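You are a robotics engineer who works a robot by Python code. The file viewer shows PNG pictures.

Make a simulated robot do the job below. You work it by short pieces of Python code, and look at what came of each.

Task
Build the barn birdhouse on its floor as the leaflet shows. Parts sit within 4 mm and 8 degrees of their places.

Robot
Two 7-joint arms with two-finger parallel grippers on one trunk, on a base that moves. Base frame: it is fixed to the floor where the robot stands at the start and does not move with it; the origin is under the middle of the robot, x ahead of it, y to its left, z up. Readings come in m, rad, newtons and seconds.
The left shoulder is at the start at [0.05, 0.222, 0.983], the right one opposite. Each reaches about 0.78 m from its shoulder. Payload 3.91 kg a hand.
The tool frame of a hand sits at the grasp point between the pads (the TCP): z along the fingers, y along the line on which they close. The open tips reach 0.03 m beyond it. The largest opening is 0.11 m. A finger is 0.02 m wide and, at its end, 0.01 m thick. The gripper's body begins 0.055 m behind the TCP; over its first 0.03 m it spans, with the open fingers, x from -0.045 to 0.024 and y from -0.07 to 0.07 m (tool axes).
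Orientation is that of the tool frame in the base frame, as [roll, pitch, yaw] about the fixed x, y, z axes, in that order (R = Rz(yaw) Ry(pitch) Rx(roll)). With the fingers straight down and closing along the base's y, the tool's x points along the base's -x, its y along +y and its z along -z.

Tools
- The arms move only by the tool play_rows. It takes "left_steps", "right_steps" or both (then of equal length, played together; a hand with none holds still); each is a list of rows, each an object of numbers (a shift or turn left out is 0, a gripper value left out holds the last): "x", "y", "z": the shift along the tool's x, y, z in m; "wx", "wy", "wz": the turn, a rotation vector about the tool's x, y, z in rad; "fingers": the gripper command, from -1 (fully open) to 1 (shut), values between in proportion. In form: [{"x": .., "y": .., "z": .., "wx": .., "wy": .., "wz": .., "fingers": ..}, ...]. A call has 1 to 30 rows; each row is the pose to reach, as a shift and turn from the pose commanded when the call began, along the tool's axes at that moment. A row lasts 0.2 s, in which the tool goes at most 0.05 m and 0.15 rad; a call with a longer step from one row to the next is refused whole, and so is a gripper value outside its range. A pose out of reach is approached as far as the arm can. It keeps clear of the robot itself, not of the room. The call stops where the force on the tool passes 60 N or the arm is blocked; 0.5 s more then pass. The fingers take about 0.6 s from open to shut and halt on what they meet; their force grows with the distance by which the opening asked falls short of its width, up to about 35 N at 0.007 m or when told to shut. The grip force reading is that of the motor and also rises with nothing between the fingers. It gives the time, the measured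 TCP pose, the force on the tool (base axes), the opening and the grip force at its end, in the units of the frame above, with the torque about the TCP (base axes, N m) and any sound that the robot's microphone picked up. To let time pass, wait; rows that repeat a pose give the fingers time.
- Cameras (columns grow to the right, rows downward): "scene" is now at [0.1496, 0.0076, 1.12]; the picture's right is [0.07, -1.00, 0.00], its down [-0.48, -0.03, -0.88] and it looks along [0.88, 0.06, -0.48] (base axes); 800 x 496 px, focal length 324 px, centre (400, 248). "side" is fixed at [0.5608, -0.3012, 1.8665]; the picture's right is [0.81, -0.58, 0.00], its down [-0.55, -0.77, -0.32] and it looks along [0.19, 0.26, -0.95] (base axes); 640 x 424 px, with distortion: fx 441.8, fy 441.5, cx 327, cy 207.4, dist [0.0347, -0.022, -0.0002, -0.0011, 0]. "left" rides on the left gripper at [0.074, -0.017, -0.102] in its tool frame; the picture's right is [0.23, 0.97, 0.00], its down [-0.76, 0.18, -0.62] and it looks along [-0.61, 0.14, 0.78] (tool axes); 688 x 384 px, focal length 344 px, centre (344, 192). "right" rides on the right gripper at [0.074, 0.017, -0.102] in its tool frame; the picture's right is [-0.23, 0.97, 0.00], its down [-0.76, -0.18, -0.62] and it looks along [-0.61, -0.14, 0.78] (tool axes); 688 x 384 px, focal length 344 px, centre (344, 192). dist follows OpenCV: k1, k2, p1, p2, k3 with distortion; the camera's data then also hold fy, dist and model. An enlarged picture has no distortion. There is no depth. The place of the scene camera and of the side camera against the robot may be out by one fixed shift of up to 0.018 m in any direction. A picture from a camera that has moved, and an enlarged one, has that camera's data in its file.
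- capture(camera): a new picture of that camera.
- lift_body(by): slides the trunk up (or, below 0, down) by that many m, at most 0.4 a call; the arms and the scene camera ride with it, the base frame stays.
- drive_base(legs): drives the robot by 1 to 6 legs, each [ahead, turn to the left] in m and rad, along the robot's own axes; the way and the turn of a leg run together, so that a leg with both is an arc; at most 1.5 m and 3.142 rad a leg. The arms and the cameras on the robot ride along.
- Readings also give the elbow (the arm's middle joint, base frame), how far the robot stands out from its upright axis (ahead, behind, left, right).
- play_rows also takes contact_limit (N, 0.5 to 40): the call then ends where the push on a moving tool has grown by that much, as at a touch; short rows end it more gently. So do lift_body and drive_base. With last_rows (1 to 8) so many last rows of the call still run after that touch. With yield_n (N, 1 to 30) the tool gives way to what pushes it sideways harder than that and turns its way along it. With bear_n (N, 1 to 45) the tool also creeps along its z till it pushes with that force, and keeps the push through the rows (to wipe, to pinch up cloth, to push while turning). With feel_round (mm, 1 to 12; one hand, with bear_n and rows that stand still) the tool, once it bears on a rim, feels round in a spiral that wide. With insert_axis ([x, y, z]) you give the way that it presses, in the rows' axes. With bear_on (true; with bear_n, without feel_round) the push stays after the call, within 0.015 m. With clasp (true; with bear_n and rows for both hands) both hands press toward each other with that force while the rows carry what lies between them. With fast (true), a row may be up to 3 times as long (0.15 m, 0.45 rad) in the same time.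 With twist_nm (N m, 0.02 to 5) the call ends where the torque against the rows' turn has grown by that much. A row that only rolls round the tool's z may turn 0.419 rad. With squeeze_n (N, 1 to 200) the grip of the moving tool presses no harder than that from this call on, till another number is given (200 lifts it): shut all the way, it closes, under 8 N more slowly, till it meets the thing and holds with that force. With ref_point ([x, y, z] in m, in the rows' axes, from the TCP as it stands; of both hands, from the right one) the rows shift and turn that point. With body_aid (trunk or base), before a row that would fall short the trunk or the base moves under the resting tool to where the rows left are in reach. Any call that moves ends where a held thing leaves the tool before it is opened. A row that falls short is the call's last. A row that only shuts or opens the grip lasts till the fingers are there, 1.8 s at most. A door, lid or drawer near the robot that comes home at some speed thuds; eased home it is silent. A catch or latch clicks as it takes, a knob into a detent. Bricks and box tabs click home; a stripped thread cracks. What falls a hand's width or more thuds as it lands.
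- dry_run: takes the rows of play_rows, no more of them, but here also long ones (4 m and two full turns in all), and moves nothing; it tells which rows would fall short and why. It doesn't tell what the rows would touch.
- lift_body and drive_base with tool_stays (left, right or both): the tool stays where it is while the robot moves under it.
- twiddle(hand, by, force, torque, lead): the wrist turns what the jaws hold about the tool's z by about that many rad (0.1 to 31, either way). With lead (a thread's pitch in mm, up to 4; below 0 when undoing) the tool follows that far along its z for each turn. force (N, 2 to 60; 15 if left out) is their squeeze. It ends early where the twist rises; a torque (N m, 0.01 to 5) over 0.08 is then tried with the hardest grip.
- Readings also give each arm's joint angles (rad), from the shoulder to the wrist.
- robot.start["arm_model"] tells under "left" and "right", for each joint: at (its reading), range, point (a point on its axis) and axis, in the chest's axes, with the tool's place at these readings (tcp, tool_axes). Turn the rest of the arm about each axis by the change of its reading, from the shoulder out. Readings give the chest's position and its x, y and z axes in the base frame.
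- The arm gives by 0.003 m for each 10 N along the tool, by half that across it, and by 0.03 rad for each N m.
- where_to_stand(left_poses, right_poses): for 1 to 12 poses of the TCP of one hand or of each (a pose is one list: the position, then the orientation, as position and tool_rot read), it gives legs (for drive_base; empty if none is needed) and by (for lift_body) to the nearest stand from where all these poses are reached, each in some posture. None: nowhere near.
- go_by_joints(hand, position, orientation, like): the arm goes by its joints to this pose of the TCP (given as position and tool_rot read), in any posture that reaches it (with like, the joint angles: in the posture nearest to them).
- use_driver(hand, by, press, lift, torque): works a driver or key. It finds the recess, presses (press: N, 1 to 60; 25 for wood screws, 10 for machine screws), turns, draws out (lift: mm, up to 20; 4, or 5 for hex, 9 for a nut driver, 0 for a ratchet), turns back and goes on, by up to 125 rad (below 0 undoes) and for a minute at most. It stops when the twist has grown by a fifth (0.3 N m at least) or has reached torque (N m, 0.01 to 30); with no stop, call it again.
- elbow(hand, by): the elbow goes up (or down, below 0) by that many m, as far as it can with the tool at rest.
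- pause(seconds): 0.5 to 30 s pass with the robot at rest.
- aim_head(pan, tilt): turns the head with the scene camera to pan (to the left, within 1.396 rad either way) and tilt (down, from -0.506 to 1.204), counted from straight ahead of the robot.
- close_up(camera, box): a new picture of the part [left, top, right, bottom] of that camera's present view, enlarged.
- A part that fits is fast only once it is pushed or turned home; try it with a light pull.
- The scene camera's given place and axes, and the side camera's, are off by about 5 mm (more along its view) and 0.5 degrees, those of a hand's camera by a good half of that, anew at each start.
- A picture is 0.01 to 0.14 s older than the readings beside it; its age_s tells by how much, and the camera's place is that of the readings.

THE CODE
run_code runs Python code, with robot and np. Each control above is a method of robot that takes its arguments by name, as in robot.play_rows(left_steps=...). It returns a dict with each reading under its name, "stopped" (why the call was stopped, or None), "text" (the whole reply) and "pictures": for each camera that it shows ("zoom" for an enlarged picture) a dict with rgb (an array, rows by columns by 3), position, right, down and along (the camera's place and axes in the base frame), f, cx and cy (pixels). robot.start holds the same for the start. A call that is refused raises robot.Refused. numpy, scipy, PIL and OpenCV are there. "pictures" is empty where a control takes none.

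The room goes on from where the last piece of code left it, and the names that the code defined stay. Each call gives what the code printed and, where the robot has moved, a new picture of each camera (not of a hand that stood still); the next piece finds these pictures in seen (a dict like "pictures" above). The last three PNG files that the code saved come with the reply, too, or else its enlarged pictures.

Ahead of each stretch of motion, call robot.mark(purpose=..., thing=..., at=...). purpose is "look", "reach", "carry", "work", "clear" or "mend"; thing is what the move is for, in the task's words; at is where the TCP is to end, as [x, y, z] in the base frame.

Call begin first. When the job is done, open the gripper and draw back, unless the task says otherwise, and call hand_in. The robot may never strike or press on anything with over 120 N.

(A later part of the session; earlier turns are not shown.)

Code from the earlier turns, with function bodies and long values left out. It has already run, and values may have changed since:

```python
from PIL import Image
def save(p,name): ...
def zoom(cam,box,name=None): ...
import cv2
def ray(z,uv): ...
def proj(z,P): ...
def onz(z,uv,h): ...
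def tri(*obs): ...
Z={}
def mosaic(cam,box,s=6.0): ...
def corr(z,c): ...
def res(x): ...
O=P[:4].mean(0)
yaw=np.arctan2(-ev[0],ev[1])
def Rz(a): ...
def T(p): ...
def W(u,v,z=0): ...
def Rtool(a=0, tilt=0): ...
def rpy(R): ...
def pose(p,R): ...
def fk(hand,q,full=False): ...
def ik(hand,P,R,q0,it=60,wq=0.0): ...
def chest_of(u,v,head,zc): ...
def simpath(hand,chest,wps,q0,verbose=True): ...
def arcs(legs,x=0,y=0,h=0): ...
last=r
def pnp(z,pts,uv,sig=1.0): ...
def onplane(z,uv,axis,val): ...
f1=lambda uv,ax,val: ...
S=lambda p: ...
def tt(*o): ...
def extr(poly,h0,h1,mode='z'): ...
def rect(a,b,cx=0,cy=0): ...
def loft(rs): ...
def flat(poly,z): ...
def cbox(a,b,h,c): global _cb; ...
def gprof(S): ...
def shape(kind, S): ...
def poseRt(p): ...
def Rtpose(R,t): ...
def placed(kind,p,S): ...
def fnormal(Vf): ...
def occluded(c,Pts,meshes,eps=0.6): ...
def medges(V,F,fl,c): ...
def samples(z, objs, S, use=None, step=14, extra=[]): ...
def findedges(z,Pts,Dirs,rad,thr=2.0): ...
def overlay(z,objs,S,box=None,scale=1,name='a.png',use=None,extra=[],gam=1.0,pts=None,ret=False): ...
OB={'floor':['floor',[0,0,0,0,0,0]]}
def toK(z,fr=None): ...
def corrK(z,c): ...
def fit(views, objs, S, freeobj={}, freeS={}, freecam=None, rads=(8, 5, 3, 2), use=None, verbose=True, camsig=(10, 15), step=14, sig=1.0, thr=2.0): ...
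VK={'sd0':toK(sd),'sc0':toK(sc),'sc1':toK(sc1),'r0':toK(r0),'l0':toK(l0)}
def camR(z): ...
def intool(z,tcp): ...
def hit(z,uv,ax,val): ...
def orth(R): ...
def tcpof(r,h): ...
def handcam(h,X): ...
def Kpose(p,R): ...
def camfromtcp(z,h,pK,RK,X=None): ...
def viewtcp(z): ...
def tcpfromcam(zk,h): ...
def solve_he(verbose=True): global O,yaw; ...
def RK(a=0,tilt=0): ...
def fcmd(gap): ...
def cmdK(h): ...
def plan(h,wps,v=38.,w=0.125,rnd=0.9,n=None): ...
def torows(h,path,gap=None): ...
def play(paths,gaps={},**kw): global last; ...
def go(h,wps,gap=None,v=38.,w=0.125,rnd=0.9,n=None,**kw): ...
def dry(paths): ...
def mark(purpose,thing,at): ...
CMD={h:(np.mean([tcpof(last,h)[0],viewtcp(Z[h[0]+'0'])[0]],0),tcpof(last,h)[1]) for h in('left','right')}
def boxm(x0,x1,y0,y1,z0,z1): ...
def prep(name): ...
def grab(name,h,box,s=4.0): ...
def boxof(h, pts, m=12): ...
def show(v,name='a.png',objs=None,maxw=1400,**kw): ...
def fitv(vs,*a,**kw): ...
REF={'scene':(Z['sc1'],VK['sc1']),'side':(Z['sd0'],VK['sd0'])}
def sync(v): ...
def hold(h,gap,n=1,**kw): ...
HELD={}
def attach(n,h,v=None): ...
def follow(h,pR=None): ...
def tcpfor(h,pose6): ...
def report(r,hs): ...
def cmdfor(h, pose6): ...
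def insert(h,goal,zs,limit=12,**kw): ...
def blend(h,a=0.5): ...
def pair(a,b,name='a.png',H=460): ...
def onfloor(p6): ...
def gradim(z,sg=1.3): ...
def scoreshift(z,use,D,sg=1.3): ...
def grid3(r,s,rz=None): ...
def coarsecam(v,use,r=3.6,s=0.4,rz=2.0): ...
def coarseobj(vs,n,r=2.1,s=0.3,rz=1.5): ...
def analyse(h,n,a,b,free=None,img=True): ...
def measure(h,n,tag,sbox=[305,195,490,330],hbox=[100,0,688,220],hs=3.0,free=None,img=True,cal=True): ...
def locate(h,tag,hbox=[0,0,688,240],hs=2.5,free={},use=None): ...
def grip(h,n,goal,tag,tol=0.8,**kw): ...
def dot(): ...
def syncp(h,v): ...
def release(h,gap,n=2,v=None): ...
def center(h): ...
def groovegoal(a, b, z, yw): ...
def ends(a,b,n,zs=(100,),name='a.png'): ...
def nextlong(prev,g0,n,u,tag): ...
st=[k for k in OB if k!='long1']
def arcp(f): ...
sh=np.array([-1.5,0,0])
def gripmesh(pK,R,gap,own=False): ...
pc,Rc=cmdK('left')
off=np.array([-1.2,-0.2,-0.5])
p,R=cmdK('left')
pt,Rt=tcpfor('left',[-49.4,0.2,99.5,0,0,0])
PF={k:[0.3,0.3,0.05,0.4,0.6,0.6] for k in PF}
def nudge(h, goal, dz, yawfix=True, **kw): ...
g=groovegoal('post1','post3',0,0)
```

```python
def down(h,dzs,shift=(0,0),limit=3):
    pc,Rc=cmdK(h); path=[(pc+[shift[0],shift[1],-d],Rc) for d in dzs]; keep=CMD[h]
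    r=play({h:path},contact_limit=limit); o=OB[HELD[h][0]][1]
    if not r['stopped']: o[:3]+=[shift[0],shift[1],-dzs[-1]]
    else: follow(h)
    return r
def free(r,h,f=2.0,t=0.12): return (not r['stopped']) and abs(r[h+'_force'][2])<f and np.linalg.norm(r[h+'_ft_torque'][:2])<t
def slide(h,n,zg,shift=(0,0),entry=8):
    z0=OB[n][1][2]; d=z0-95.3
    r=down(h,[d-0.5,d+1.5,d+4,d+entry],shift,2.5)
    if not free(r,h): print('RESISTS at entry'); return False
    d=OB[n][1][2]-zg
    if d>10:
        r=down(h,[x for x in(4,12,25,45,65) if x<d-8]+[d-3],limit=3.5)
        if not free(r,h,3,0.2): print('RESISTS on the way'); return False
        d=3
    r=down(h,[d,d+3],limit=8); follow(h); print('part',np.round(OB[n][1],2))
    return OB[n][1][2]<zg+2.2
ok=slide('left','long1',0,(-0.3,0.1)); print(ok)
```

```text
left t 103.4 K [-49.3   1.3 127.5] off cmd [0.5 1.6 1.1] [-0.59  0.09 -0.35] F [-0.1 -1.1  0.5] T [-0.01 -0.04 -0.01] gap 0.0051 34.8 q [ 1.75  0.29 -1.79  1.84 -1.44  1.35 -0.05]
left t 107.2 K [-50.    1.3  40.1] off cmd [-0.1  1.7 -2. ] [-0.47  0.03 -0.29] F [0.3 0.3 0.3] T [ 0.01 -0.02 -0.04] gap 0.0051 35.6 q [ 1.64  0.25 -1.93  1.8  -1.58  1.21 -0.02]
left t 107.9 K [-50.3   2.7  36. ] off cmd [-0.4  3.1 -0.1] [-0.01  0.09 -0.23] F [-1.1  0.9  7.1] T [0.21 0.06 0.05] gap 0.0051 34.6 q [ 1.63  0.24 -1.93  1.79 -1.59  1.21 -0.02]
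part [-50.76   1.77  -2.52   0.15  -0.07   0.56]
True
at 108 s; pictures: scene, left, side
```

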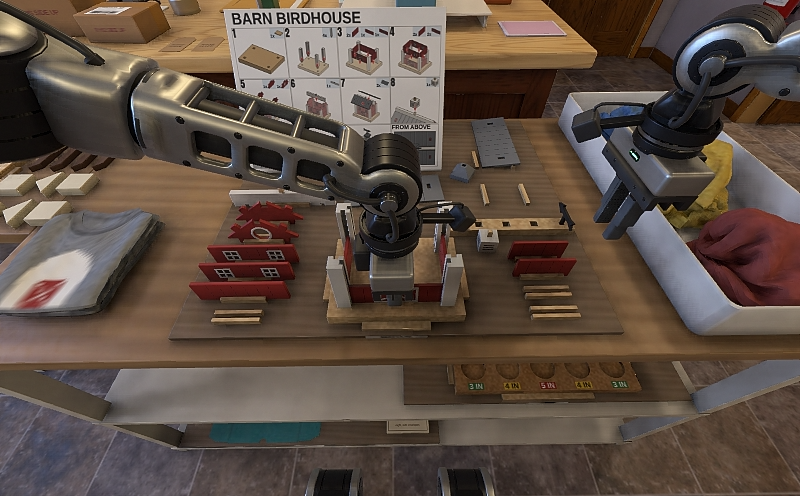

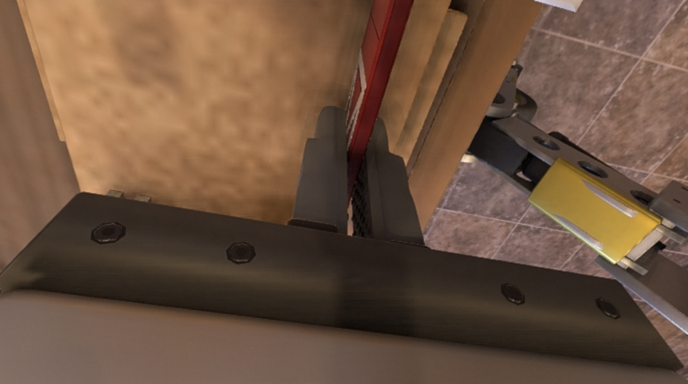

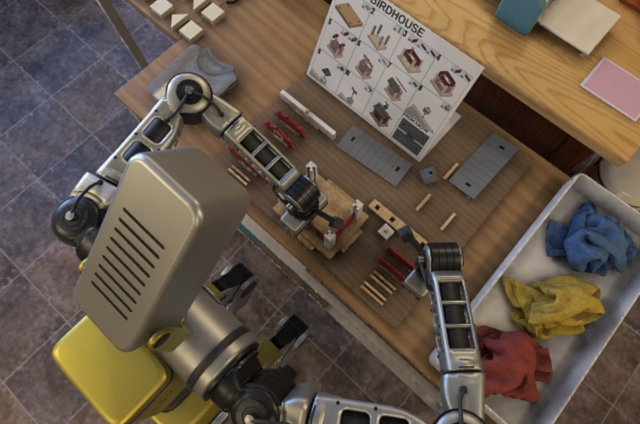

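```python
def settle(h,n,pa,pb,yw,tag,sbox,hbox,tol=0.33,nmax=2):
    # measure, close in, and measure again until the part is over its grooves
    measure(h,n,tag,sbox=sbox,hbox=hbox,free=PF,img=False,verbose=False); g=groovegoal(pa,pb,0,yw); print(n,np.round(OB[n][1],2)); t=tag
    for i in range(nmax):
        e=g[:2]-OB[n][1][:2]; ey=abs((g[3]-OB[n][1][3]+180)%360-180)
        if np.abs(e).max()<(tol if i==0 else tol+0.2) and ey<0.35: break
        nudge(h,g,-min(2.0,max(0.3,OB[n][1][2]-97.6))); t=tag+'abc'[i]
        measure(h,n,t,sbox=sbox,hbox=hbox,free=PF,img=False,cal=False,verbose=False); g=groovegoal(pa,pb,0,yw); print(n,np.round(OB[n][1],2))
    ends(h[0]+t,'s'+t,n); return g
import io,contextlib
_measure=measure
def measure(*a,verbose=True,**k):
    if verbose: return _measure(*a,**k)
    f=io.StringIO()
    with contextlib.redirect_stdout(f): _measure(*a,**k)
    print(' | '.join(l for l in f.getvalue().split('\n') if 'med|r|' in l or l.startswith(('coarse','tcp'))),'in hand',np.round(HELD[a[0]][2],2))
def nextlong(prev,g0,n,u,tag):
    OB[prev][1]=np.array(g0,float)
    mark('clear','long wall board',(g0[0],0,145))
    r=release('left',20)
    p,R=cmdK('left'); g=np.r_[OB[n][1][:2],21.]
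    mark('reach','long wall board',g)
    r=go('left',[([p[0],p[1],150],R),([(p[0]+3*g[0])/4,150,150],RK(90)),(g+[0,0,72],None),(g+[0,0,30],None),(g,None)],v=34,rnd=0.8)
    r=grip('left',n,g,tag+'g'); center('left')
    p,R=cmdK('left'); pt,Rt=tcpfor('left',[u,0.3,101,0,0,0]); print(pt)
    mark('carry','long wall board',pt-[0,0,101])
    r=go('left',[(p+[0,0,75],R),((p[0]*0.8+u*0.2,200,pt[2]+20),R),(pt+[0,0,20],Rt),(pt,Rt)],v=30,rnd=0.8)
    if u>0: return settle('left',n,'post2','post4',0,tag,[315,165,480,300],[0,0,688,230])
    return settle('left',n,'post1','post3',0,tag,[310,195,480,325],[0,0,600,230])
g=nextlong('long1',[-49.4,0.3,0.3,0.1,0,0],'long2',50.5,'29')
```

```text
left t 109.1 K [-51.2   0.9  34.5] off cmd [-1.3  1.3 -1.5] [-0.47  0.2  -0.23] F [-0.2  0.4 -0.5] T [-0.02  0.01  0.01] gap 0.0199 0.0 q [ 1.62  0.25 -1.94  1.79 -1.6   1.2  -0.02]
left t 112.4 K [-28.1 235.   16.2] off cmd [ 0.7  0.1 -4.8] [-0.63  0.03  0.06] F [ 0.7 -0.8  0.5] T [0.   0.01 0.  ] gap 0.0199 0.0 q [ 1.58  0.97 -1.98  1.96 -1.72  1.19 -0.55]
l29g 100 med|r| 0.41; 
coarse [ 0.  -0.8 -0.4] tcp seen [-28.01 234.57  16.47] read [-27.83 235.85  16.54] rot err [-0.57  0.03  0.05]
left t 112.8 K [-28.9 236.3  16.9] off cmd [ 0.8  1.  -8.6] [-0.63  0.03 -0.05] F [ 3.3 -3.  -5.1] T [ 0.   -0.03  0.06] gap 0.0186 35.0 q [ 1.58  0.98 -1.98  1.97 -1.72  1.19 -0.55]
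in hand [-0.41 -0.02 41.81]
[ 50.5      0.3497 142.8088]
left t 116.2 K [ 50.8   3.7 146.1] off cmd [0.3 3.3 3.3] [-0.34  0.21  0.12] F [-0.9  0.2  0.1] T [-0.   -0.02  0.  ] gap 0.0055 35.2 q [ 1.76  0.21 -1.78  1.41 -1.35  1.42 -0.4 ]
coarse [ 0.  -1.2 -0.4] [ 1.2 -0.  -0. ] [ 0.3 -0.9 -1.5] | l29 274 med|r| 0.27; s29 582 med|r| 0.18;  | tcp seen [ 51.76   2.5  146.06] read [ 51.74   4.09 146.12] in hand [ 0.11 -0.1  43.96]
posts apart 149.48 goal [50.75  0.51] 0.25
long2 [ 51.63   1.67 102.11  -0.03  -0.54   0.66]
left t 116.9 K [ 50.    2.3 145.7] off cmd [0.4 3.1 4.9] [-0.34  0.2  -0.16] F [-0.2  0.1 -0.1] T [ 0.07  0.03 -0.04] gap 0.0055 34.5 q [ 1.76  0.21 -1.78  1.41 -1.35  1.42 -0.39]
coarse [ 0.8 -1.2 -1.2] [ 1.2 -0.  -0. ] [-0.3  0.  -1.5] | l29a 265 med|r| 0.20; s29a 607 med|r| 0.15;  | tcp seen [ 50.94   0.91 144.66] read [ 49.82   2.27 145.91] in hand [ 0.09  0.19 46.3 ]
posts apart 149.52 goal [50.7   0.48] 0.27
long2 [50.52  0.08 98.37 -0.03 -0.55  0.47]
at 117 s; pictures: scene, left, side, a.png
```

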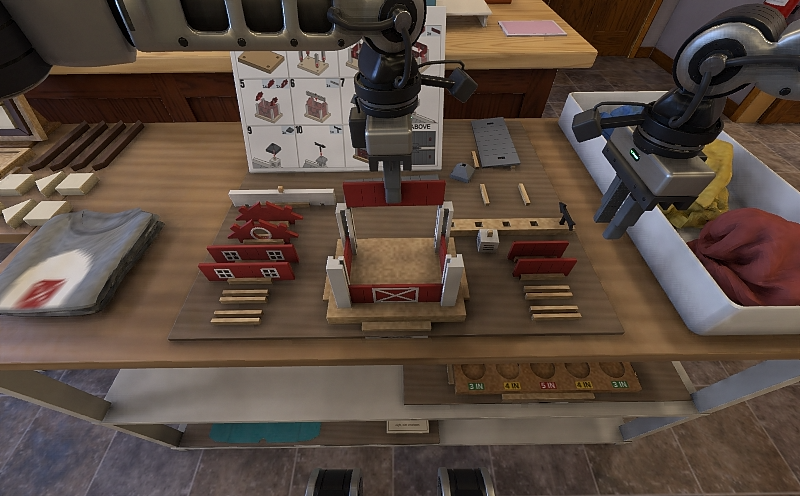

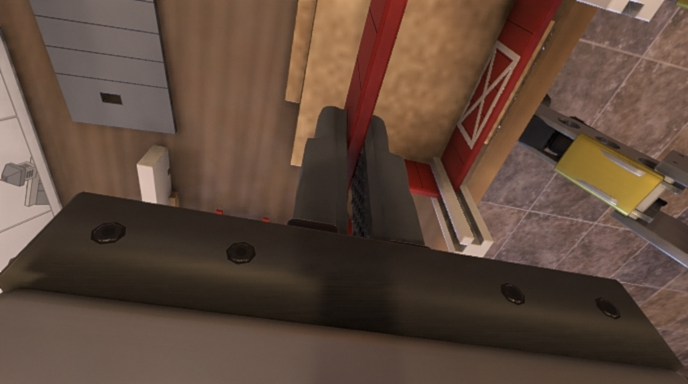

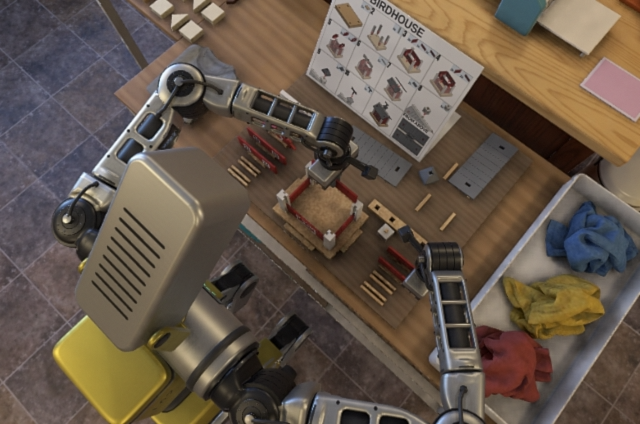

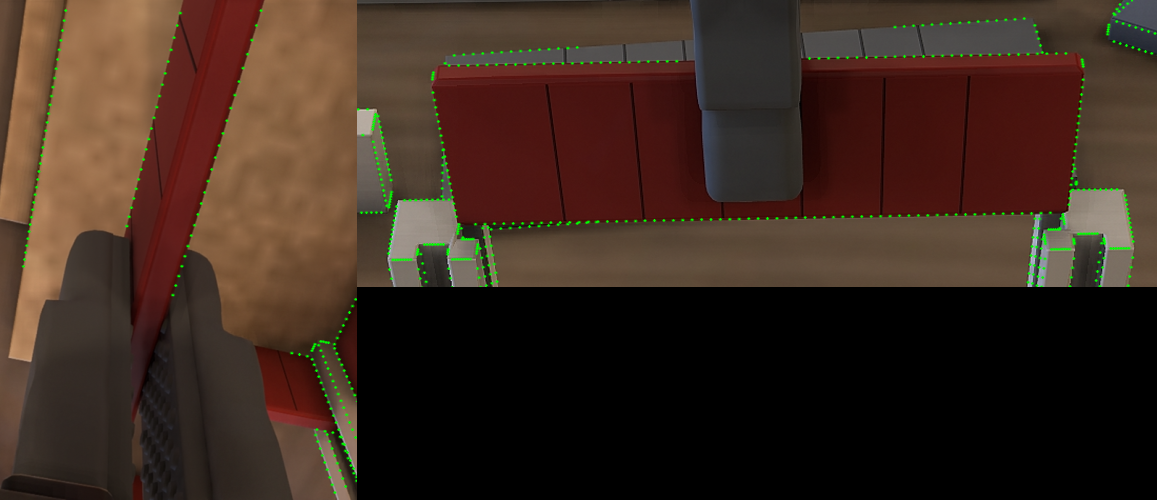

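```python
analyse('left','long2','l29a','s29a',free=PF,img=False); g=groovegoal('post2','post4',0,0)
im=Z['s29a']['rgb']; uv=proj(VK['s29a'],[[50.5,70,96],[50.5,-69,96]]).astype(int)
Image.fromarray(np.concatenate([cv2.resize(im[v-50:v+50,u-60:u+60],None,fx=4,fy=4,interpolation=cv2.INTER_CUBIC) for u,v in uv],1)).save('a.png')
```

```text
coarse [ 0.8 -1.2 -1.2] [ 0.3 -0.  -0. ] [0. 0. 0.]
l29a 264 med|r| 0.20; s29a 608 med|r| 0.13; 
long2    [50.51  0.06 98.29 -0.04 -0.57  0.46] +- [0.18 0.16 0.2  0.21 0.23 0.19]
post1    [-49.91  75.29   0.6   -0.01  -0.06   0.02] +- [0.2  0.17 0.05 0.29 0.13 0.16]
post2    [ 50.38  75.16   0.64 -90.17  -0.05  -0.03] +- [0.25 0.14 0.05 0.31 0.11 0.21]
post3    [-49.16 -75.23   0.53  90.37  -0.11  -0.15] +- [0.27 0.18 0.05 0.27 0.13 0.19]
post4    [ 50.57 -74.34   0.63 180.02  -0.03   0.28] +- [0.27 0.13 0.05 0.31 0.11 0.22]
tcp seen [ 50.94   0.9  144.7 ] read [ 49.82   2.27 145.91]
in hand [ 0.1   0.19 46.42] [[0.001, -1.0, 0.006], [-1.0, -0.001, -0.003], [0.003, -0.006, -1.0]]
posts apart 149.53 goal [50.68  0.47] 0.27
at 117 s; pictures: a.png
```

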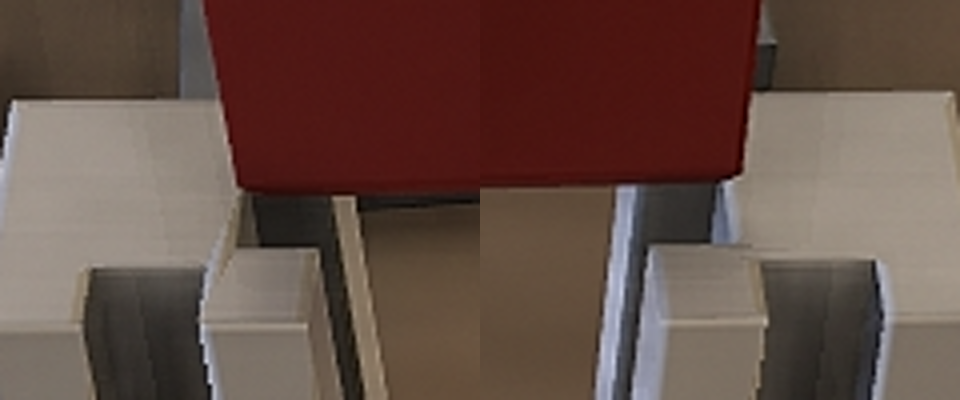

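```python
CMD['left']=(W(*tcpfromcam(VK['l29a'],'left')[0]),CMD['left'][1])
ok=slide('left','long2',0,(0.1,0.4)); print(ok)
```

```text
left t 118.2 K [ 48.9   3.4 133. ] off cmd [-2.1  2.1 -0.7] [-0.34  0.2  -0.16] F [-0.6  0.4 -0.2] T [ 0.01 -0.02 -0.05] gap 0.0055 35.1 q [ 1.74  0.21 -1.79  1.42 -1.36  1.4  -0.39]
left t 122.1 K [48.1  2.4 47.9] off cmd [-2.9  1.1 -1.5] [-0.51 -0.04 -0.1 ] F [3.2 0.1 0.7] T [ 0.03 -0.1  -0.01] gap 0.0055 35.0 q [ 1.6   0.18 -1.89  1.39 -1.47  1.25 -0.37]
left t 123.0 K [47.7  1.3 45.9] off cmd [-3.3 -0.   2.5] [ 0.06 -0.15 -0.1 ] F [1.2 0.2 6.8] T [ 0.26 -0.05  0.02] gap 0.0055 35.5 q [ 1.6   0.17 -1.9   1.38 -1.48  1.25 -0.38]
part [47.67  0.71 -0.5   0.13 -0.23  0.03]
True
at 123 s; pictures: scene, left, side
```

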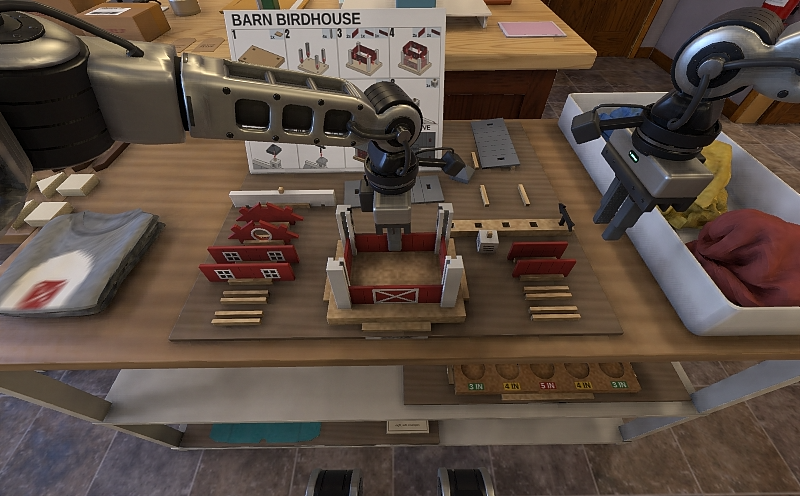

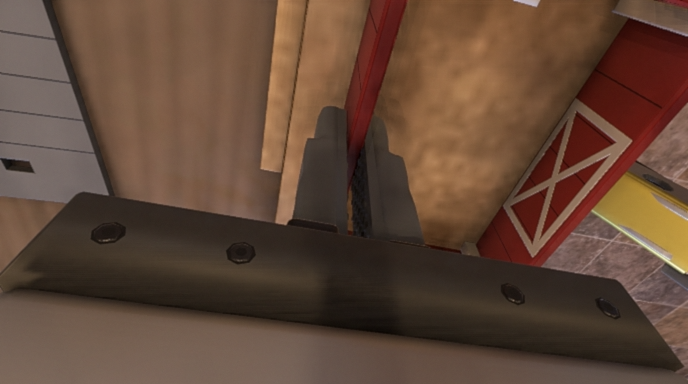

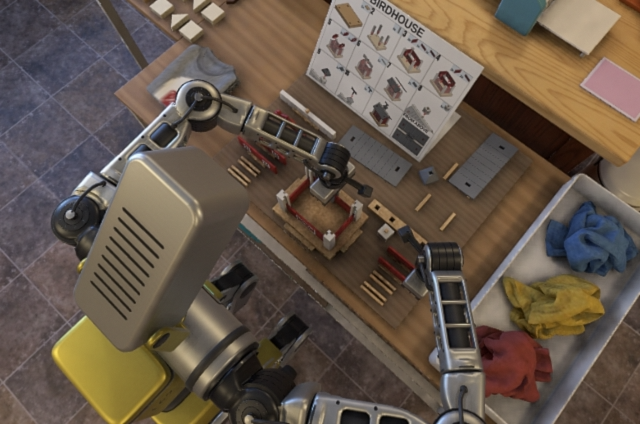

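```python
solve_he()
def grip(h,n,goal,tag,tol=0.9,width=None,ztol=2.0,**kw):
    p,Rm=locate(h,tag); CMD[h]=(W(*p),CMD[h][1]); pc,Rc=cmdK(h); e=np.array(goal)-p
    if abs(e@Rm[:,1])>tol or abs(e@Rm[:,0])>2.5 or abs(e@Rm[:,2])>ztol:
        r=play({h:[(pc+e,Rc)]}); p=p+e
    r=hold(h,0,**kw)
    Ro,to=poseRt(OB[n][1]); HELD[h]=(n,Rm.T@Ro,(to-p)@Rm); print('in hand',np.round(HELD[h][2],2)); dot()
    if width is not None: assert abs(last[h+'_finger_gap']*1000-width)<2.5,'wrong width'
    return r
def nextlong(prev,g0,n,u,tag):
    OB[prev][1]=np.array(g0,float)
    mark('clear','long wall board',(g0[0],0,145))
    r=release('left',20); blend('left',0.8)
    p,R=cmdK('left'); g=np.r_[OB[n][1][:2],23.]
    mark('reach','window board',g)
    r=go('left',[([p[0],p[1],150],R),([(p[0]+3*g[0])/4,150,150],RK(90)),(g+[0,0,72],None),(g+[0,0,30],None),(g+[0,0,1],None)],v=34,rnd=0.8)
    r=grip('left',n,g,tag+'g',width=5.3); center('left')
    p,R=cmdK('left'); pt,Rt=tcpfor('left',[u,-0.5,101,0,0,0]); print(pt)
    mark('carry','window board',pt-[0,0,58])
    r=go('left',[(p+[0,0,75],R),((p[0]*0.8+u*0.2,200,pt[2]+20),R),(pt+[0,0,20],Rt),(pt,Rt)],v=30,rnd=0.8)
    if u>0: return settle('left',n,'post2','post4',0,tag,[315,165,480,300],[0,0,688,230])
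    return settle('left',n,'post1','post3',0,tag,[310,195,480,325],[0,0,600,230])
g=nextlong('long2',[50.4,0.4,0.3,0.1,0,0],'long3',-49.5,'30')
```

```text
O [ 0.7577 -0.0052  0.768 ] yaw 12.185021590751653 +- [0.1694 0.1708 1.0105 0.7906]
HE {'right': array([ 1.3307, -0.9736, -1.2698, -0.0879, -1.8945,  3.1684]), 'left': array([-4.5491, -1.2672,  0.3431,  1.3838,  0.5605,  0.0995])} finger [ 9.8032 29.1964] [0.1865 0.1774 1.0111 0.3834 0.6173 0.7241 0.2426 0.1987 1.0051 0.5629 0.7617 0.856  0.2287 0.9377]
l18 seen-read [ 0.39 -0.01 -0.99] [ 0.02 -0.02  0.01]
r19 seen-read [-0.21 -0.21 -0.14] [0.   0.02 0.01]
l20 seen-read [-0.14 -0.36  0.1 ] [ 0.01 -0.01  0.03]
l21 seen-read [-0.2   0.01  0.49] [-0.03  0.09 -0.03]
l26 seen-read [-0.23 -0.4   0.65] [ 0.01 -0.03  0.01]
l27 seen-read [0.96 0.38 0.81] [-0.08  0.04 -0.07]
l29g seen-read [-0.15 -0.59 -0.47] [ 0.01 -0.03  0.04]
l29 seen-read [ 0.05 -0.92 -0.46] [ 0.01  0.06 -0.07]
left t 123.7 K [48.3  2.2 44. ] off cmd [-2.8  1.1 -1.4] [-0.46  0.03  0.01] F [-0.8  0.3  0. ] T [-0.   -0.01 -0.03] gap 0.0202 0.2 q [ 1.6   0.18 -1.89  1.38 -1.48  1.25 -0.38]
left t 126.8 K [  7.  233.2  23.2] off cmd [-0.2 -1.8 -0.8] [ 0.06 -0.09  0.18] F [-0.2  1.2 -0.4] T [-0.02  0.   -0.01] gap 0.0202 0.2 q [ 1.64  0.89 -2.    1.83 -1.63  1.2  -0.62]
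l30g 182 med|r| 0.44; 
coarse [ 2.   0.8 -0.4] tcp seen [  8.96 234.51  23.69] read [  7.16 233.92  23.75] rot err [ 0.01 -0.07  0.17]
left t 127.3 K [  4.8 235.5  25.2] off cmd [-2.4  0.5  2.2] [ 0.06 -0.09  0.18] F [-0.2 -0.1 -0.1] T [-0.01 -0.02  0.03] gap 0.0202 0.0 q [ 1.64  0.9  -2.    1.84 -1.63  1.2  -0.62]
left t 127.9 K [  6.5 235.9  23.6] off cmd [-0.7  0.9  0.6] [ 0.06 -0.09  0.18] F [ 0.3 -0.1  0.4] T [ 0.    0.02 -0.02] gap 0.0048 34.8 q [ 1.64  0.9  -2.    1.84 -1.63  1.2  -0.62]
in hand [ 0.01  0.06 43.86]
[-49.5     -0.436  144.8588]
left t 131.1 K [-51.1  -1.8 141.4] off cmd [-1.6 -1.4 -3.4] [ 0.13 -0.09  0.18] F [ 0.2 -0.5 -0.3] T [ 0.01 -0.   -0.01] gap 0.0048 35.1 q [ 1.84  0.27 -1.79  1.84 -1.36  1.36 -0.05]
coarse [ 2.4  0.8 -0.4] [ 1.5  0.3 -0. ] [ 0.  -0.9  0. ] | l30 275 med|r| 0.38; s30 497 med|r| 0.21;  | tcp seen [-48.68  -0.02 142.69] read [-51.34  -1.26 142.58] in hand [ 0.79  0.18 43.7 ]
posts apart 150.37 goal [-49.18   0.18] 0.3
long3 [-48.92  -0.79  98.99   0.12  -0.13   0.22]
left t 131.6 K [-52.1   0.1 142.3] off cmd [-2.4 -0.4 -1.1] [ 0.13 -0.09  0.18] F [-0.   0.3  0.7] T [-0.   -0.01 -0.01] gap 0.0048 35.0 q [ 1.84  0.28 -1.8   1.84 -1.36  1.36 -0.05]
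coarse [ 1.6  0.8 -1.2] [ 1.5  0.3 -0. ] [0.  0.  0.3] | l30a 278 med|r| 0.38; s30a 488 med|r| 0.19;  | tcp seen [-48.74   1.28 141.99] read [-50.74  -0.03 142.78] in hand [ 0.77  0.18 43.64]
posts apart 150.43 goal [-48.97   0.17] 0.3
long3 [-48.97   0.53  98.35   0.09  -0.13   0.25]
at 132 s; pictures: scene, left, side, a.png
```

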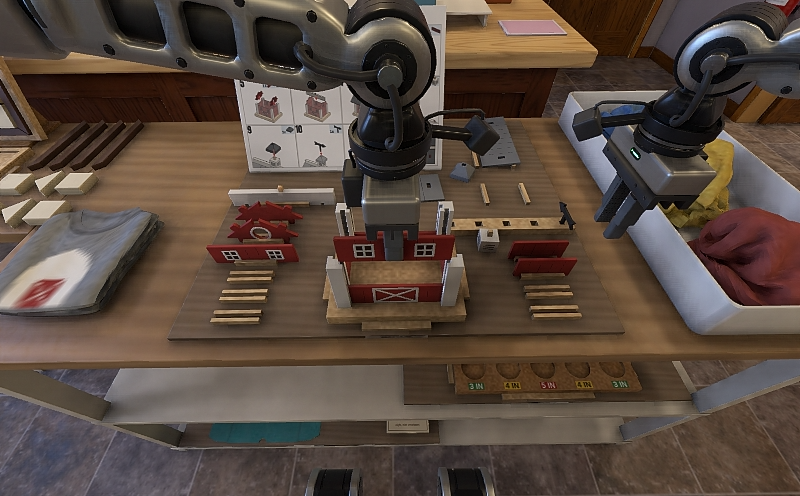

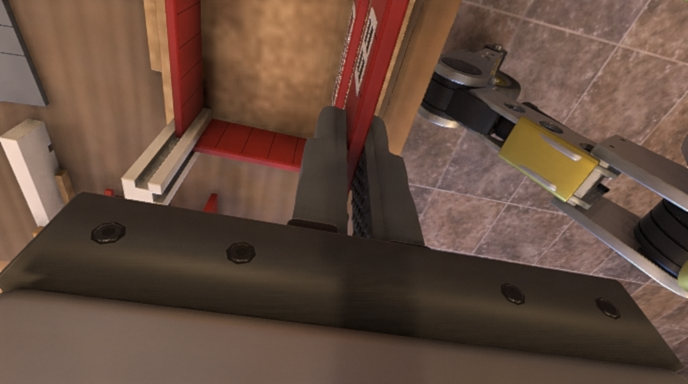

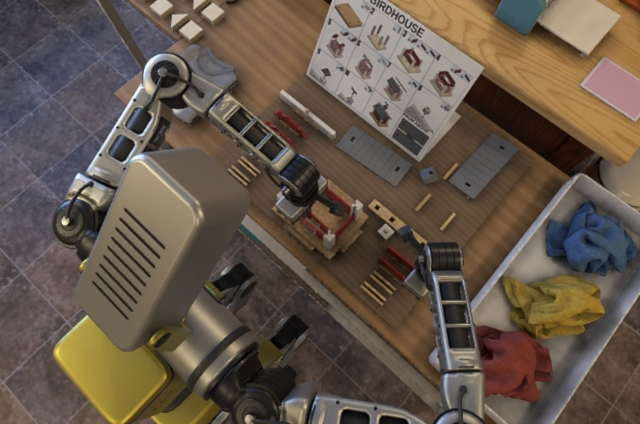

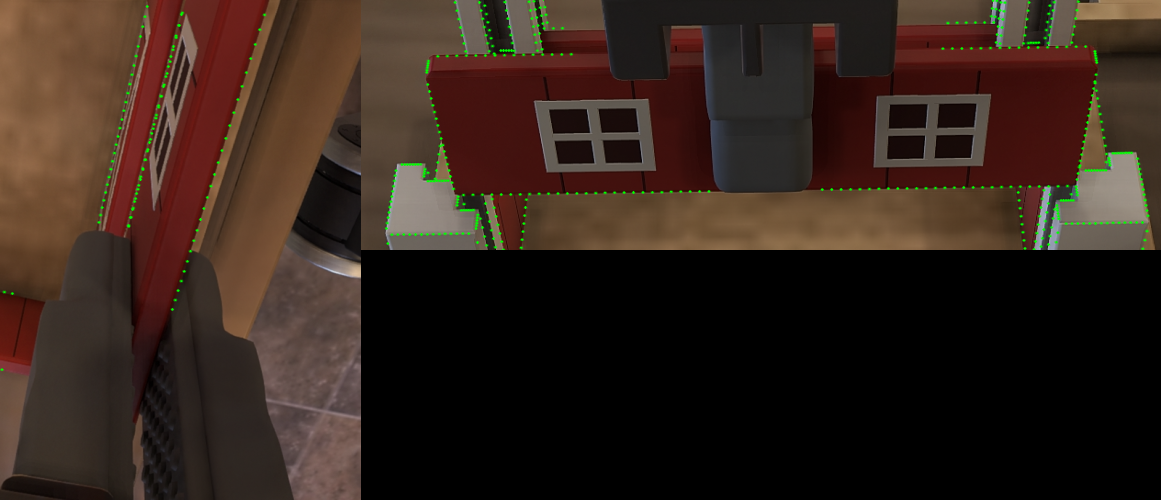

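```python
def redrift(v,s=None,a=0.7):
    global O
    h=Z[v]['cam']; d=tcpfromcam(VK[v],h)[0]-Kpose(*viewtcp(Z[v]))[0]; O=O-Rz(yaw)@d*a/1000
    if s: REF['scene']=(Z[s],VK[s])
redrift('l30a','s30a'); CMD['left']=(W(*tcpfromcam(VK['l30a'],'left')[0]),CMD['left'][1])
ok=slide('left','long3',43,(0,-0.3)); print(ok)
if ok: g=nextlong('long3',[-49.3,0.2,43.2,0.2,0,0],'long4',50.3,'31')
```

```text
left t 132.8 K [-50.6   0.9 132.2] off cmd [-1.8 -0.1  1.3] [ 0.13 -0.09  0.18] F [-0.3  0.2  0.4] T [0.   0.02 0.  ] gap 0.0048 34.7 q [ 1.82  0.27 -1.81  1.84 -1.38  1.35 -0.04]
left t 135.0 K [-50.2   2.2  90.3] off cmd [-1.4  1.2  0.7] [ 0.13 -0.09  0.18] F [-0.1  0.2 -0.5] T [ 0.01 -0.    0.  ] gap 0.0048 35.3 q [ 1.74  0.26 -1.87  1.84 -1.47  1.28 -0.02]
left t 135.8 K [-50.3   2.3  85.1] off cmd [-1.5  1.3  1.5] [ 0.13 -0.09  0.18] F [-0.1 -0.1  2.5] T [-0.    0.03  0.01] gap 0.0048 35.0 q [ 1.74  0.26 -1.88  1.83 -1.48  1.27 -0.02]
part [-50.38   1.55  41.45   0.19  -0.09   0.09]
True
left t 136.2 K [-50.3   1.9  85.7] off cmd [-1.5  0.9  0.9] [ 0.13 -0.09  0.18] F [ 0.2 -0.1  0. ] T [ 0.    0.   -0.02] gap 0.02 0.0 q [ 1.74  0.26 -1.88  1.84 -1.48  1.28 -0.02]
left t 139.3 K [ 43.7 232.2  23. ] off cmd [ 0.4 -2.8 -1. ] [-0.17  0.03 -0.34] F [ 0.3 -0.2  1. ] T [ 0.    0.02 -0.02] gap 0.02 0.0 q [ 1.61  0.81 -1.97  1.66 -1.58  1.19 -0.72]
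l31g 222 med|r| 0.52; 
coarse [-0.4 -2.   0.4] tcp seen [ 43.27 231.31  24.1 ] read [ 43.5  233.12  23.96] rot err [-0.15  0.01 -0.3 ]
left t 139.7 K [ 43.2 236.6  22.9] off cmd [-0.1  1.6 -0.1] [-0.17 -0.03 -0.34] F [ 0.1 -0.6 -0.6] T [-0.06 -0.02  0.02] gap 0.02 0.1 q [ 1.6   0.82 -1.97  1.66 -1.58  1.19 -0.73]
left t 140.3 K [ 43.3 236.5  22.8] off cmd [-0.   1.5 -0.2] [-0.17 -0.03 -0.34] F [ 0.1 -1.   0.2] T [-0.01  0.    0.02] gap 0.005 34.7 q [ 1.6   0.82 -1.97  1.66 -1.58  1.19 -0.73]
in hand [-0.12 -0.01 43.95]
[ 50.3     -0.4689 144.9481]
left t 143.6 K [ 50.4   2.5 144.2] off cmd [ 0.1  3.  -0.8] [-0.43  0.03 -0.16] F [-0.3  0.1 -0.3] T [-0.02  0.01  0.02] gap 0.005 35.1 q [ 1.78  0.21 -1.79  1.42 -1.34  1.42 -0.39]
coarse [-1.2 -0.8  0.8] [ 0.3 -0.  -0. ] [ 0.  -0.9  1.5] | l31 274 med|r| 0.40; s31 577 med|r| 0.23;  | tcp seen [ 49.15   2.34 145.68] read [ 50.35   2.66 144.54] in hand [ 0.86  0.16 42.88]
posts apart 149.72 goal [50.67  0.47] 0.26
long4 [ 48.92   0.99 102.81  -0.41  -0.72   0.31]
left t 144.2 K [ 52.2   3.2 142.9] off cmd [ 0.1  4.1 -0.1] [-0.5  -0.05 -0.38] F [-0.2  0.  -0.5] T [ 0.01 -0.01 -0.01] gap 0.005 34.8 q [ 1.77  0.2  -1.79  1.41 -1.34  1.42 -0.39]
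coarse [-0.8 -1.6  0.4] [ 0.3 -0.  -0. ] [0.  0.3 0.3] | l31a 277 med|r| 0.41; s31a 548 med|r| 0.18;  | tcp seen [ 51.36   1.07 143.85] read [ 51.99   2.69 143.7 ] in hand [ 0.35  0.18 43.06]
posts apart 149.74 goal [50.36  0.48] 0.28
long4 [ 51.1    0.36 100.8    0.22  -0.59   0.27]
left t 144.7 K [ 51.3   2.3 141.4] off cmd [-0.   3.2  0.4] [-0.5  -0.05 -0.38] F [-0.3  1.7 -0.3] T [-0.   -0.01 -0.01] gap 0.005 34.5 q [ 1.77  0.2  -1.8   1.41 -1.35  1.41 -0.39]
coarse [-0.4 -0.4  0.4] [-0.3 -0.  -0. ] [0.  0.  0.3] | l31b 290 med|r| 0.32; s31b 534 med|r| 0.18;  | tcp seen [ 51.04   1.19 141.52] read [ 51.51   1.87 141.31] in hand [ 0.34  0.15 43.  ]
posts apart 149.74 goal [49.99  0.47] 0.27
long4 [50.9   0.47 98.53  0.17 -0.56  0.17]
at 145 s; pictures: scene, left, side, a.png
```

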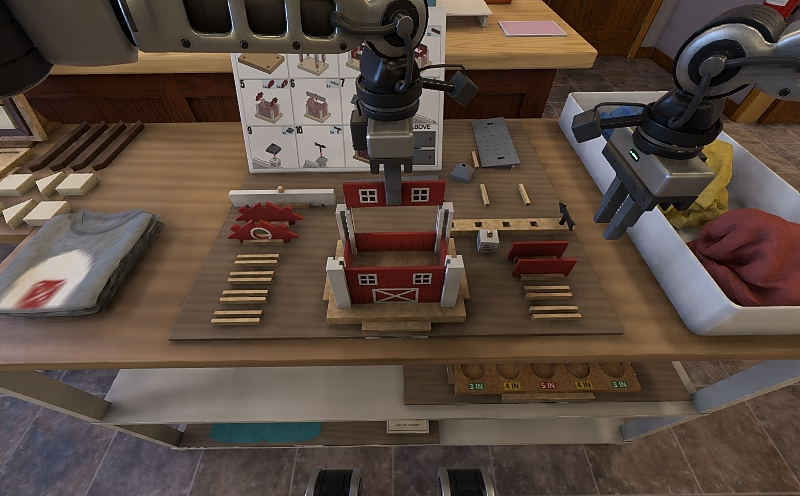

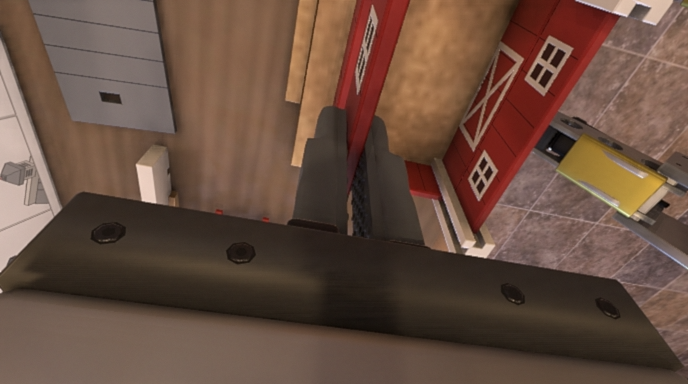

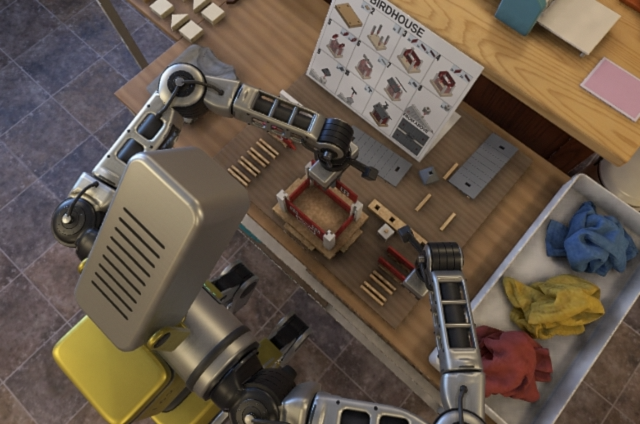

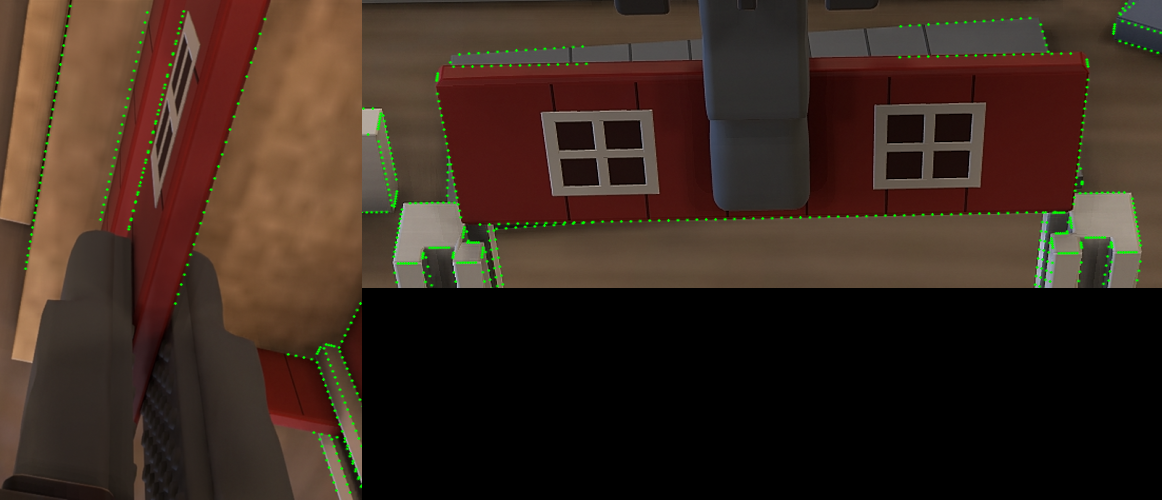

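```python
def housefree(ex=()):
    f={k:[0.6,0.6,0.05,0.4,0.6,0.6] for k in PF}; f['floor']=[0.7,0.7,0,0.3,0,0]
    for k in OB:
        if k[:4] in('long','shor','gabl') and abs(OB[k][1][1])<100 and k not in ex: f[k]=[0.6,0.6,0.3,0.3,0.3,0.4]
    return f
for i in range(2): analyse('left','long4','l31b','s31b',free=housefree(['long4']),img=False) if i else fitv(['l31b','s31b'],housefree(),rads=(6,5,4,3),camsig=(1,1.5),verbose=False)
g=groovegoal('post2','post4',0,0); pair('l31b','s31b')
```

```text
coarse [-0.8 -0.4  0. ] [-0. -0. -0.] [0.  0.  0.3]
l31b 285 med|r| 0.18; s31b 564 med|r| 0.16; 
long4    [50.74  0.41 98.53  0.16 -0.54  0.13] +- [0.22 0.2  0.22 0.2  0.24 0.2 ]
post1    [-50.34  75.37   0.64  -0.29  -0.11   0.08] +- [0.26 0.24 0.05 0.3  0.14 0.19]
post2    [ 49.81  75.14   0.63 -90.41  -0.09  -0.19] +- [0.41 0.2  0.05 0.33 0.13 0.28]
post3    [-49.07 -75.25   0.54  90.32  -0.23  -0.38] +- [0.47 0.26 0.05 0.28 0.16 0.29]
post4    [ 50.19 -74.65   0.62 180.03  -0.14  -0.07] +- [0.4  0.2  0.05 0.33 0.14 0.28]
floor    [0.02 0.22 0.   0.11 0.   0.  ] +- [0.17 0.2  0.13]
long1    [-49.78   0.3    0.35   0.07  -0.01  -0.01] +- [0.24 0.6  0.29 0.2  0.28 0.4 ]
short1   [  0.03  74.85   0.28 -90.19   0.1    0.11] +- [0.52 0.24 0.28 0.25 0.26 0.38]
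long2    [49.3   0.4  -0.29  0.13 -0.07  0.05] +- [0.17 0.6  0.22 0.2  0.23 0.32]
short2   [  0.73 -74.14   0.27 -89.79  -0.1    0.01] +- [0.6  0.26 0.3  0.28 0.26 0.4 ]
long3    [-49.46   0.2   43.11   0.13  -0.08   0.69] +- [0.22 0.6  0.2  0.14 0.19 0.19]
tcp seen [ 50.87   1.13 141.59] read [ 51.51   1.87 141.31]
in hand [ 0.34  0.15 43.06] [[0.001, -1.0, -0.001], [-1.0, -0.001, -0.003], [0.003, 0.001, -1.0]]
posts apart 149.7 goal [49.78  0.43] 0.23
at 145 s; pictures: a.png
```

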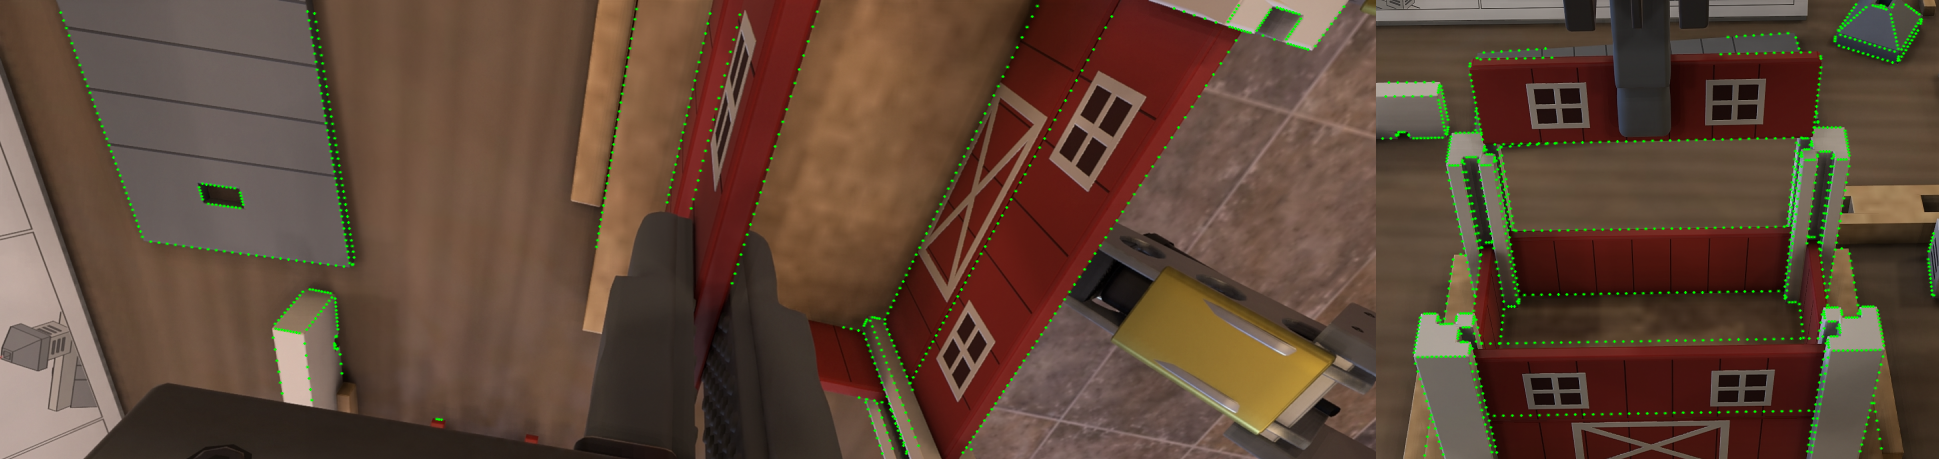

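```python
def slide(h,n,zg,shift=(0,0),entry=8,top=95.3):
    z0=OB[n][1][2]; d=z0-top
    r=down(h,[max(0.3,d-2),d-0.3,d+1.5,d+4,d+entry],shift,2.5)
    if not free(r,h): print('RESISTS at entry'); return False
    d=OB[n][1][2]-zg
    if d>10:
        r=down(h,[x for x in(4,12,25,45,65) if x<d-8]+[d-3],limit=3.5)
        if not free(r,h,3,0.2): print('RESISTS on the way'); return False
        d=3
    r=down(h,[d,d+3],limit=8); follow(h); print('part',np.round(OB[n][1],2))
    return OB[n][1][2]<zg+2.2
def settle(h,n,pa,pb,yw,tag,sbox,hbox,tol=0.4,nmax=2):
    measure(h,n,tag,sbox=sbox,hbox=hbox,free=housefree([n]),img=False,verbose=False); g=groovegoal(pa,pb,0,yw); print(n,np.round(OB[n][1],2)); t=tag
    for i in range(nmax):
        e=g[:2]-OB[n][1][:2]; ey=abs((g[3]-OB[n][1][3]+180)%360-180)
        if np.abs(e).max()<(tol if i==0 else tol+0.35) and ey<0.45: break
        nudge(h,g,-min(3.5,max(0.3,OB[n][1][2]-98))); t=tag+'abc'[i]
        measure(h,n,t,sbox=sbox,hbox=hbox,free=housefree([n]),img=False,cal=False,verbose=False); g=groovegoal(pa,pb,0,yw); print(n,np.round(OB[n][1],2))
    redrift(h[0]+t,'s'+t,0.5); CMD[h]=(W(*tcpfromcam(VK[h[0]+t],h)[0]),CMD[h][1])
    ends(h[0]+t,'s'+t,n); return g
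CMD['left']=(W(*tcpfromcam(VK['l31b'],'left')[0]),CMD['left'][1])
ok=slide('left','long4',43,(-0.85,0.05)); print(ok)
if ok:
    OB['long4'][1]=np.array([49.7,0.4,43,0.2,0,0])
    mark('clear','window board',(90,290,120))
    r=release('left',20); blend('left',0.8); blend('right',0.8)
    p,R=cmdK('left'); g=np.r_[OB['short3'][1][:2],24.]
    mark('reach','short wall board',g)
    pl=plan('left',[([p[0],p[1],150],R),([70,150,150],RK(90)),([90,300,130],None)],v=34,rnd=0.8)
    pr=plan('right',[(g+[0,0,70],RK(-90)),(g+[0,0,30],None),(g,None)],v=34,rnd=0.8,n=len(pl))
    r=play({'left':pl,'right':pr})
    r=grip('right','short3',g,'32',width=5.3); center('right')
    p,R=cmdK('right'); pt,Rt=tcpfor('right',[-0.2,75.2,101,-90,0,0]); print(pt)
    mark('carry','short wall board',pt-[0,0,58])
    r=go('right',[(p+[0,0,62],R),((5,-180,pt[2]+20),RK(-112)),(pt+[0,-15,20],RK(-178)),(pt,Rt)],v=30,w=0.13,rnd=0.8)
    g=settle('right','short3','post1','post2',-90,'33',[305,170,490,330],[100,0,688,220])
```

```text
left t 146.1 K [ 50.6   2.5 130.4] off cmd [0.5 1.3 0. ] [-0.5  -0.05 -0.38] F [-0.3 -0.5 -0.3] T [ 0.02  0.01 -0.03] gap 0.005 34.7 q [ 1.75  0.2  -1.81  1.42 -1.36  1.39 -0.38]
left t 148.2 K [50.4  2.9 87.5] off cmd [ 0.4  1.8 -1.6] [-0.5  -0.05 -0.38] F [ 0.2 -0.6  0.9] T [-0.04  0.03  0.02] gap 0.005 35.1 q [ 1.71  0.19 -1.88  1.41 -1.38  1.31 -0.38]
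left t 148.9 K [51.5  3.4 84.6] off cmd [1.4 2.2 1.5] [-0.21 -0.04 -0.32] F [-0.3  0.1  3.1] T [ 0.21 -0.01 -0.01] gap 0.005 35.0 q [ 1.7   0.18 -1.88  1.4  -1.39  1.31 -0.38]
part [51.35  2.79 41.54  0.3  -0.43  0.12]
True
left t 149.4 K [50.9  0.7 83.2] off cmd [ 0.9 -0.5 -1.1] [ 0.08 -0.04 -0.38] F [-0.5 -0.3  0. ] T [-0.02  0.01  0.  ] gap 0.0202 0.0 q [ 1.7   0.18 -1.88  1.4  -1.39  1.31 -0.38]
left t 152.2 K [ 89.  301.6 128.6] off cmd [-1.   1.6 -1.4] [-0.46  0.03  0.18] F [ 0.7 -1.   0.4] T [-0.02 -0.02  0.  ] gap 0.0202 0.1 q [ 1.77  0.88 -1.88  1.46 -1.42  1.43 -1.01]
right t 152.2 K [   8.4 -235.4   25.7] off cmd [ 1.3 -0.3  1.7] [ 0.   -0.03  0.03] F [ 0.4 -0.1 -0.7] T [0.02 0.01 0.  ] gap 0.0206 0.0 q [ 1.71  0.84 -2.11  1.81 -1.58  1.12 -0.62]
r32 71 med|r| 0.29; 
coarse [-2.4 -0.4  0. ] tcp seen [   6.96 -235.2    24.78] read [   9.26 -234.61   24.76] rot err [-0.   -0.03  0.01]
right t 152.8 K [   8.4 -235.4   25.7] off cmd [ 1.4 -0.2  0.9] [ 0.   -0.03  0.03] F [1.  0.3 0. ] T [ 0.01  0.01 -0.03] gap 0.005 35.5 q [ 1.71  0.84 -2.11  1.81 -1.58  1.12 -0.62]
in hand [ 0.18  0.09 45.35]
[ -0.4177  75.2    146.3507]
right t 156.5 K [  1.1  73.3 147.1] off cmd [ 1.5 -1.9  0.7] [ 0.03 -0.19  0.02] F [-0.2  0.1 -1. ] T [-0.03 -0.    0.01] gap 0.005 35.0 q [ 1.95 -0.06 -1.97  1.4  -1.1   1.25  1.3 ]
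coarse [-0.8  0.   0. ] [-0.6 -0.  -0. ] [0.  0.3 0.3] | r33 259 med|r| 0.20; s33 607 med|r| 0.19;  | tcp seen [ -0.26  74.22 146.26] read [  0.64  73.89 146.16] in hand [ 0.18 -0.26 44.42]
posts apart 99.61 goal [-0.29 75.29] -90.13
short3 [  0.08  74.48 101.84 -90.11   0.1    0.15]
right t 156.9 K [ -0.8  75.  143.6] off cmd [-0.  -1.   0.7] [ 0.03 -0.07  0.13] F [-0.9 -0.2 -0.6] T [-0.03  0.02  0.01] gap 0.005 34.8 q [ 1.94 -0.06 -1.97  1.4  -1.11  1.25  1.3 ]
coarse [-0.4 -0.8  0. ] [-0.6 -0.  -0. ] [0.  0.  0.3] | r33a 255 med|r| 0.19; s33a 597 med|r| 0.19;  | tcp seen [ -1.48  74.68 143.17] read [ -0.87  75.39 143.23] in hand [ 0.23 -0.29 44.17]
posts apart 99.62 goal [-0.32 75.25] -90.11
short3 [ -1.2   74.99  99.   -90.13   0.12   0.35]
right t 157.3 K [  0.3  75.5 141.5] off cmd [ 0.2 -0.7 -0.4] [ 0.03 -0.07  0.13] F [-0.2 -0.5  0.4] T [-0.03  0.03 -0.02] gap 0.005 34.8 q [ 1.94 -0.07 -1.97  1.39 -1.11  1.24  1.3 ]
coarse [ 0.  -0.8  1.6] [-0.9 -0.3 -0. ] [0. 0. 0.] | r33b 260 med|r| 0.21; s33b 600 med|r| 0.20;  | tcp seen [ -0.55  74.53 142.11] read [ -0.27  75.53 140.7 ] in hand [ 0.21 -0.29 44.28]
posts apart 99.68 goal [-0.37 75.23] -90.09
short3 [ -0.33  74.86  97.83 -90.16   0.13   0.39]
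at 157 s; pictures: scene, right, left, side, a.png
```

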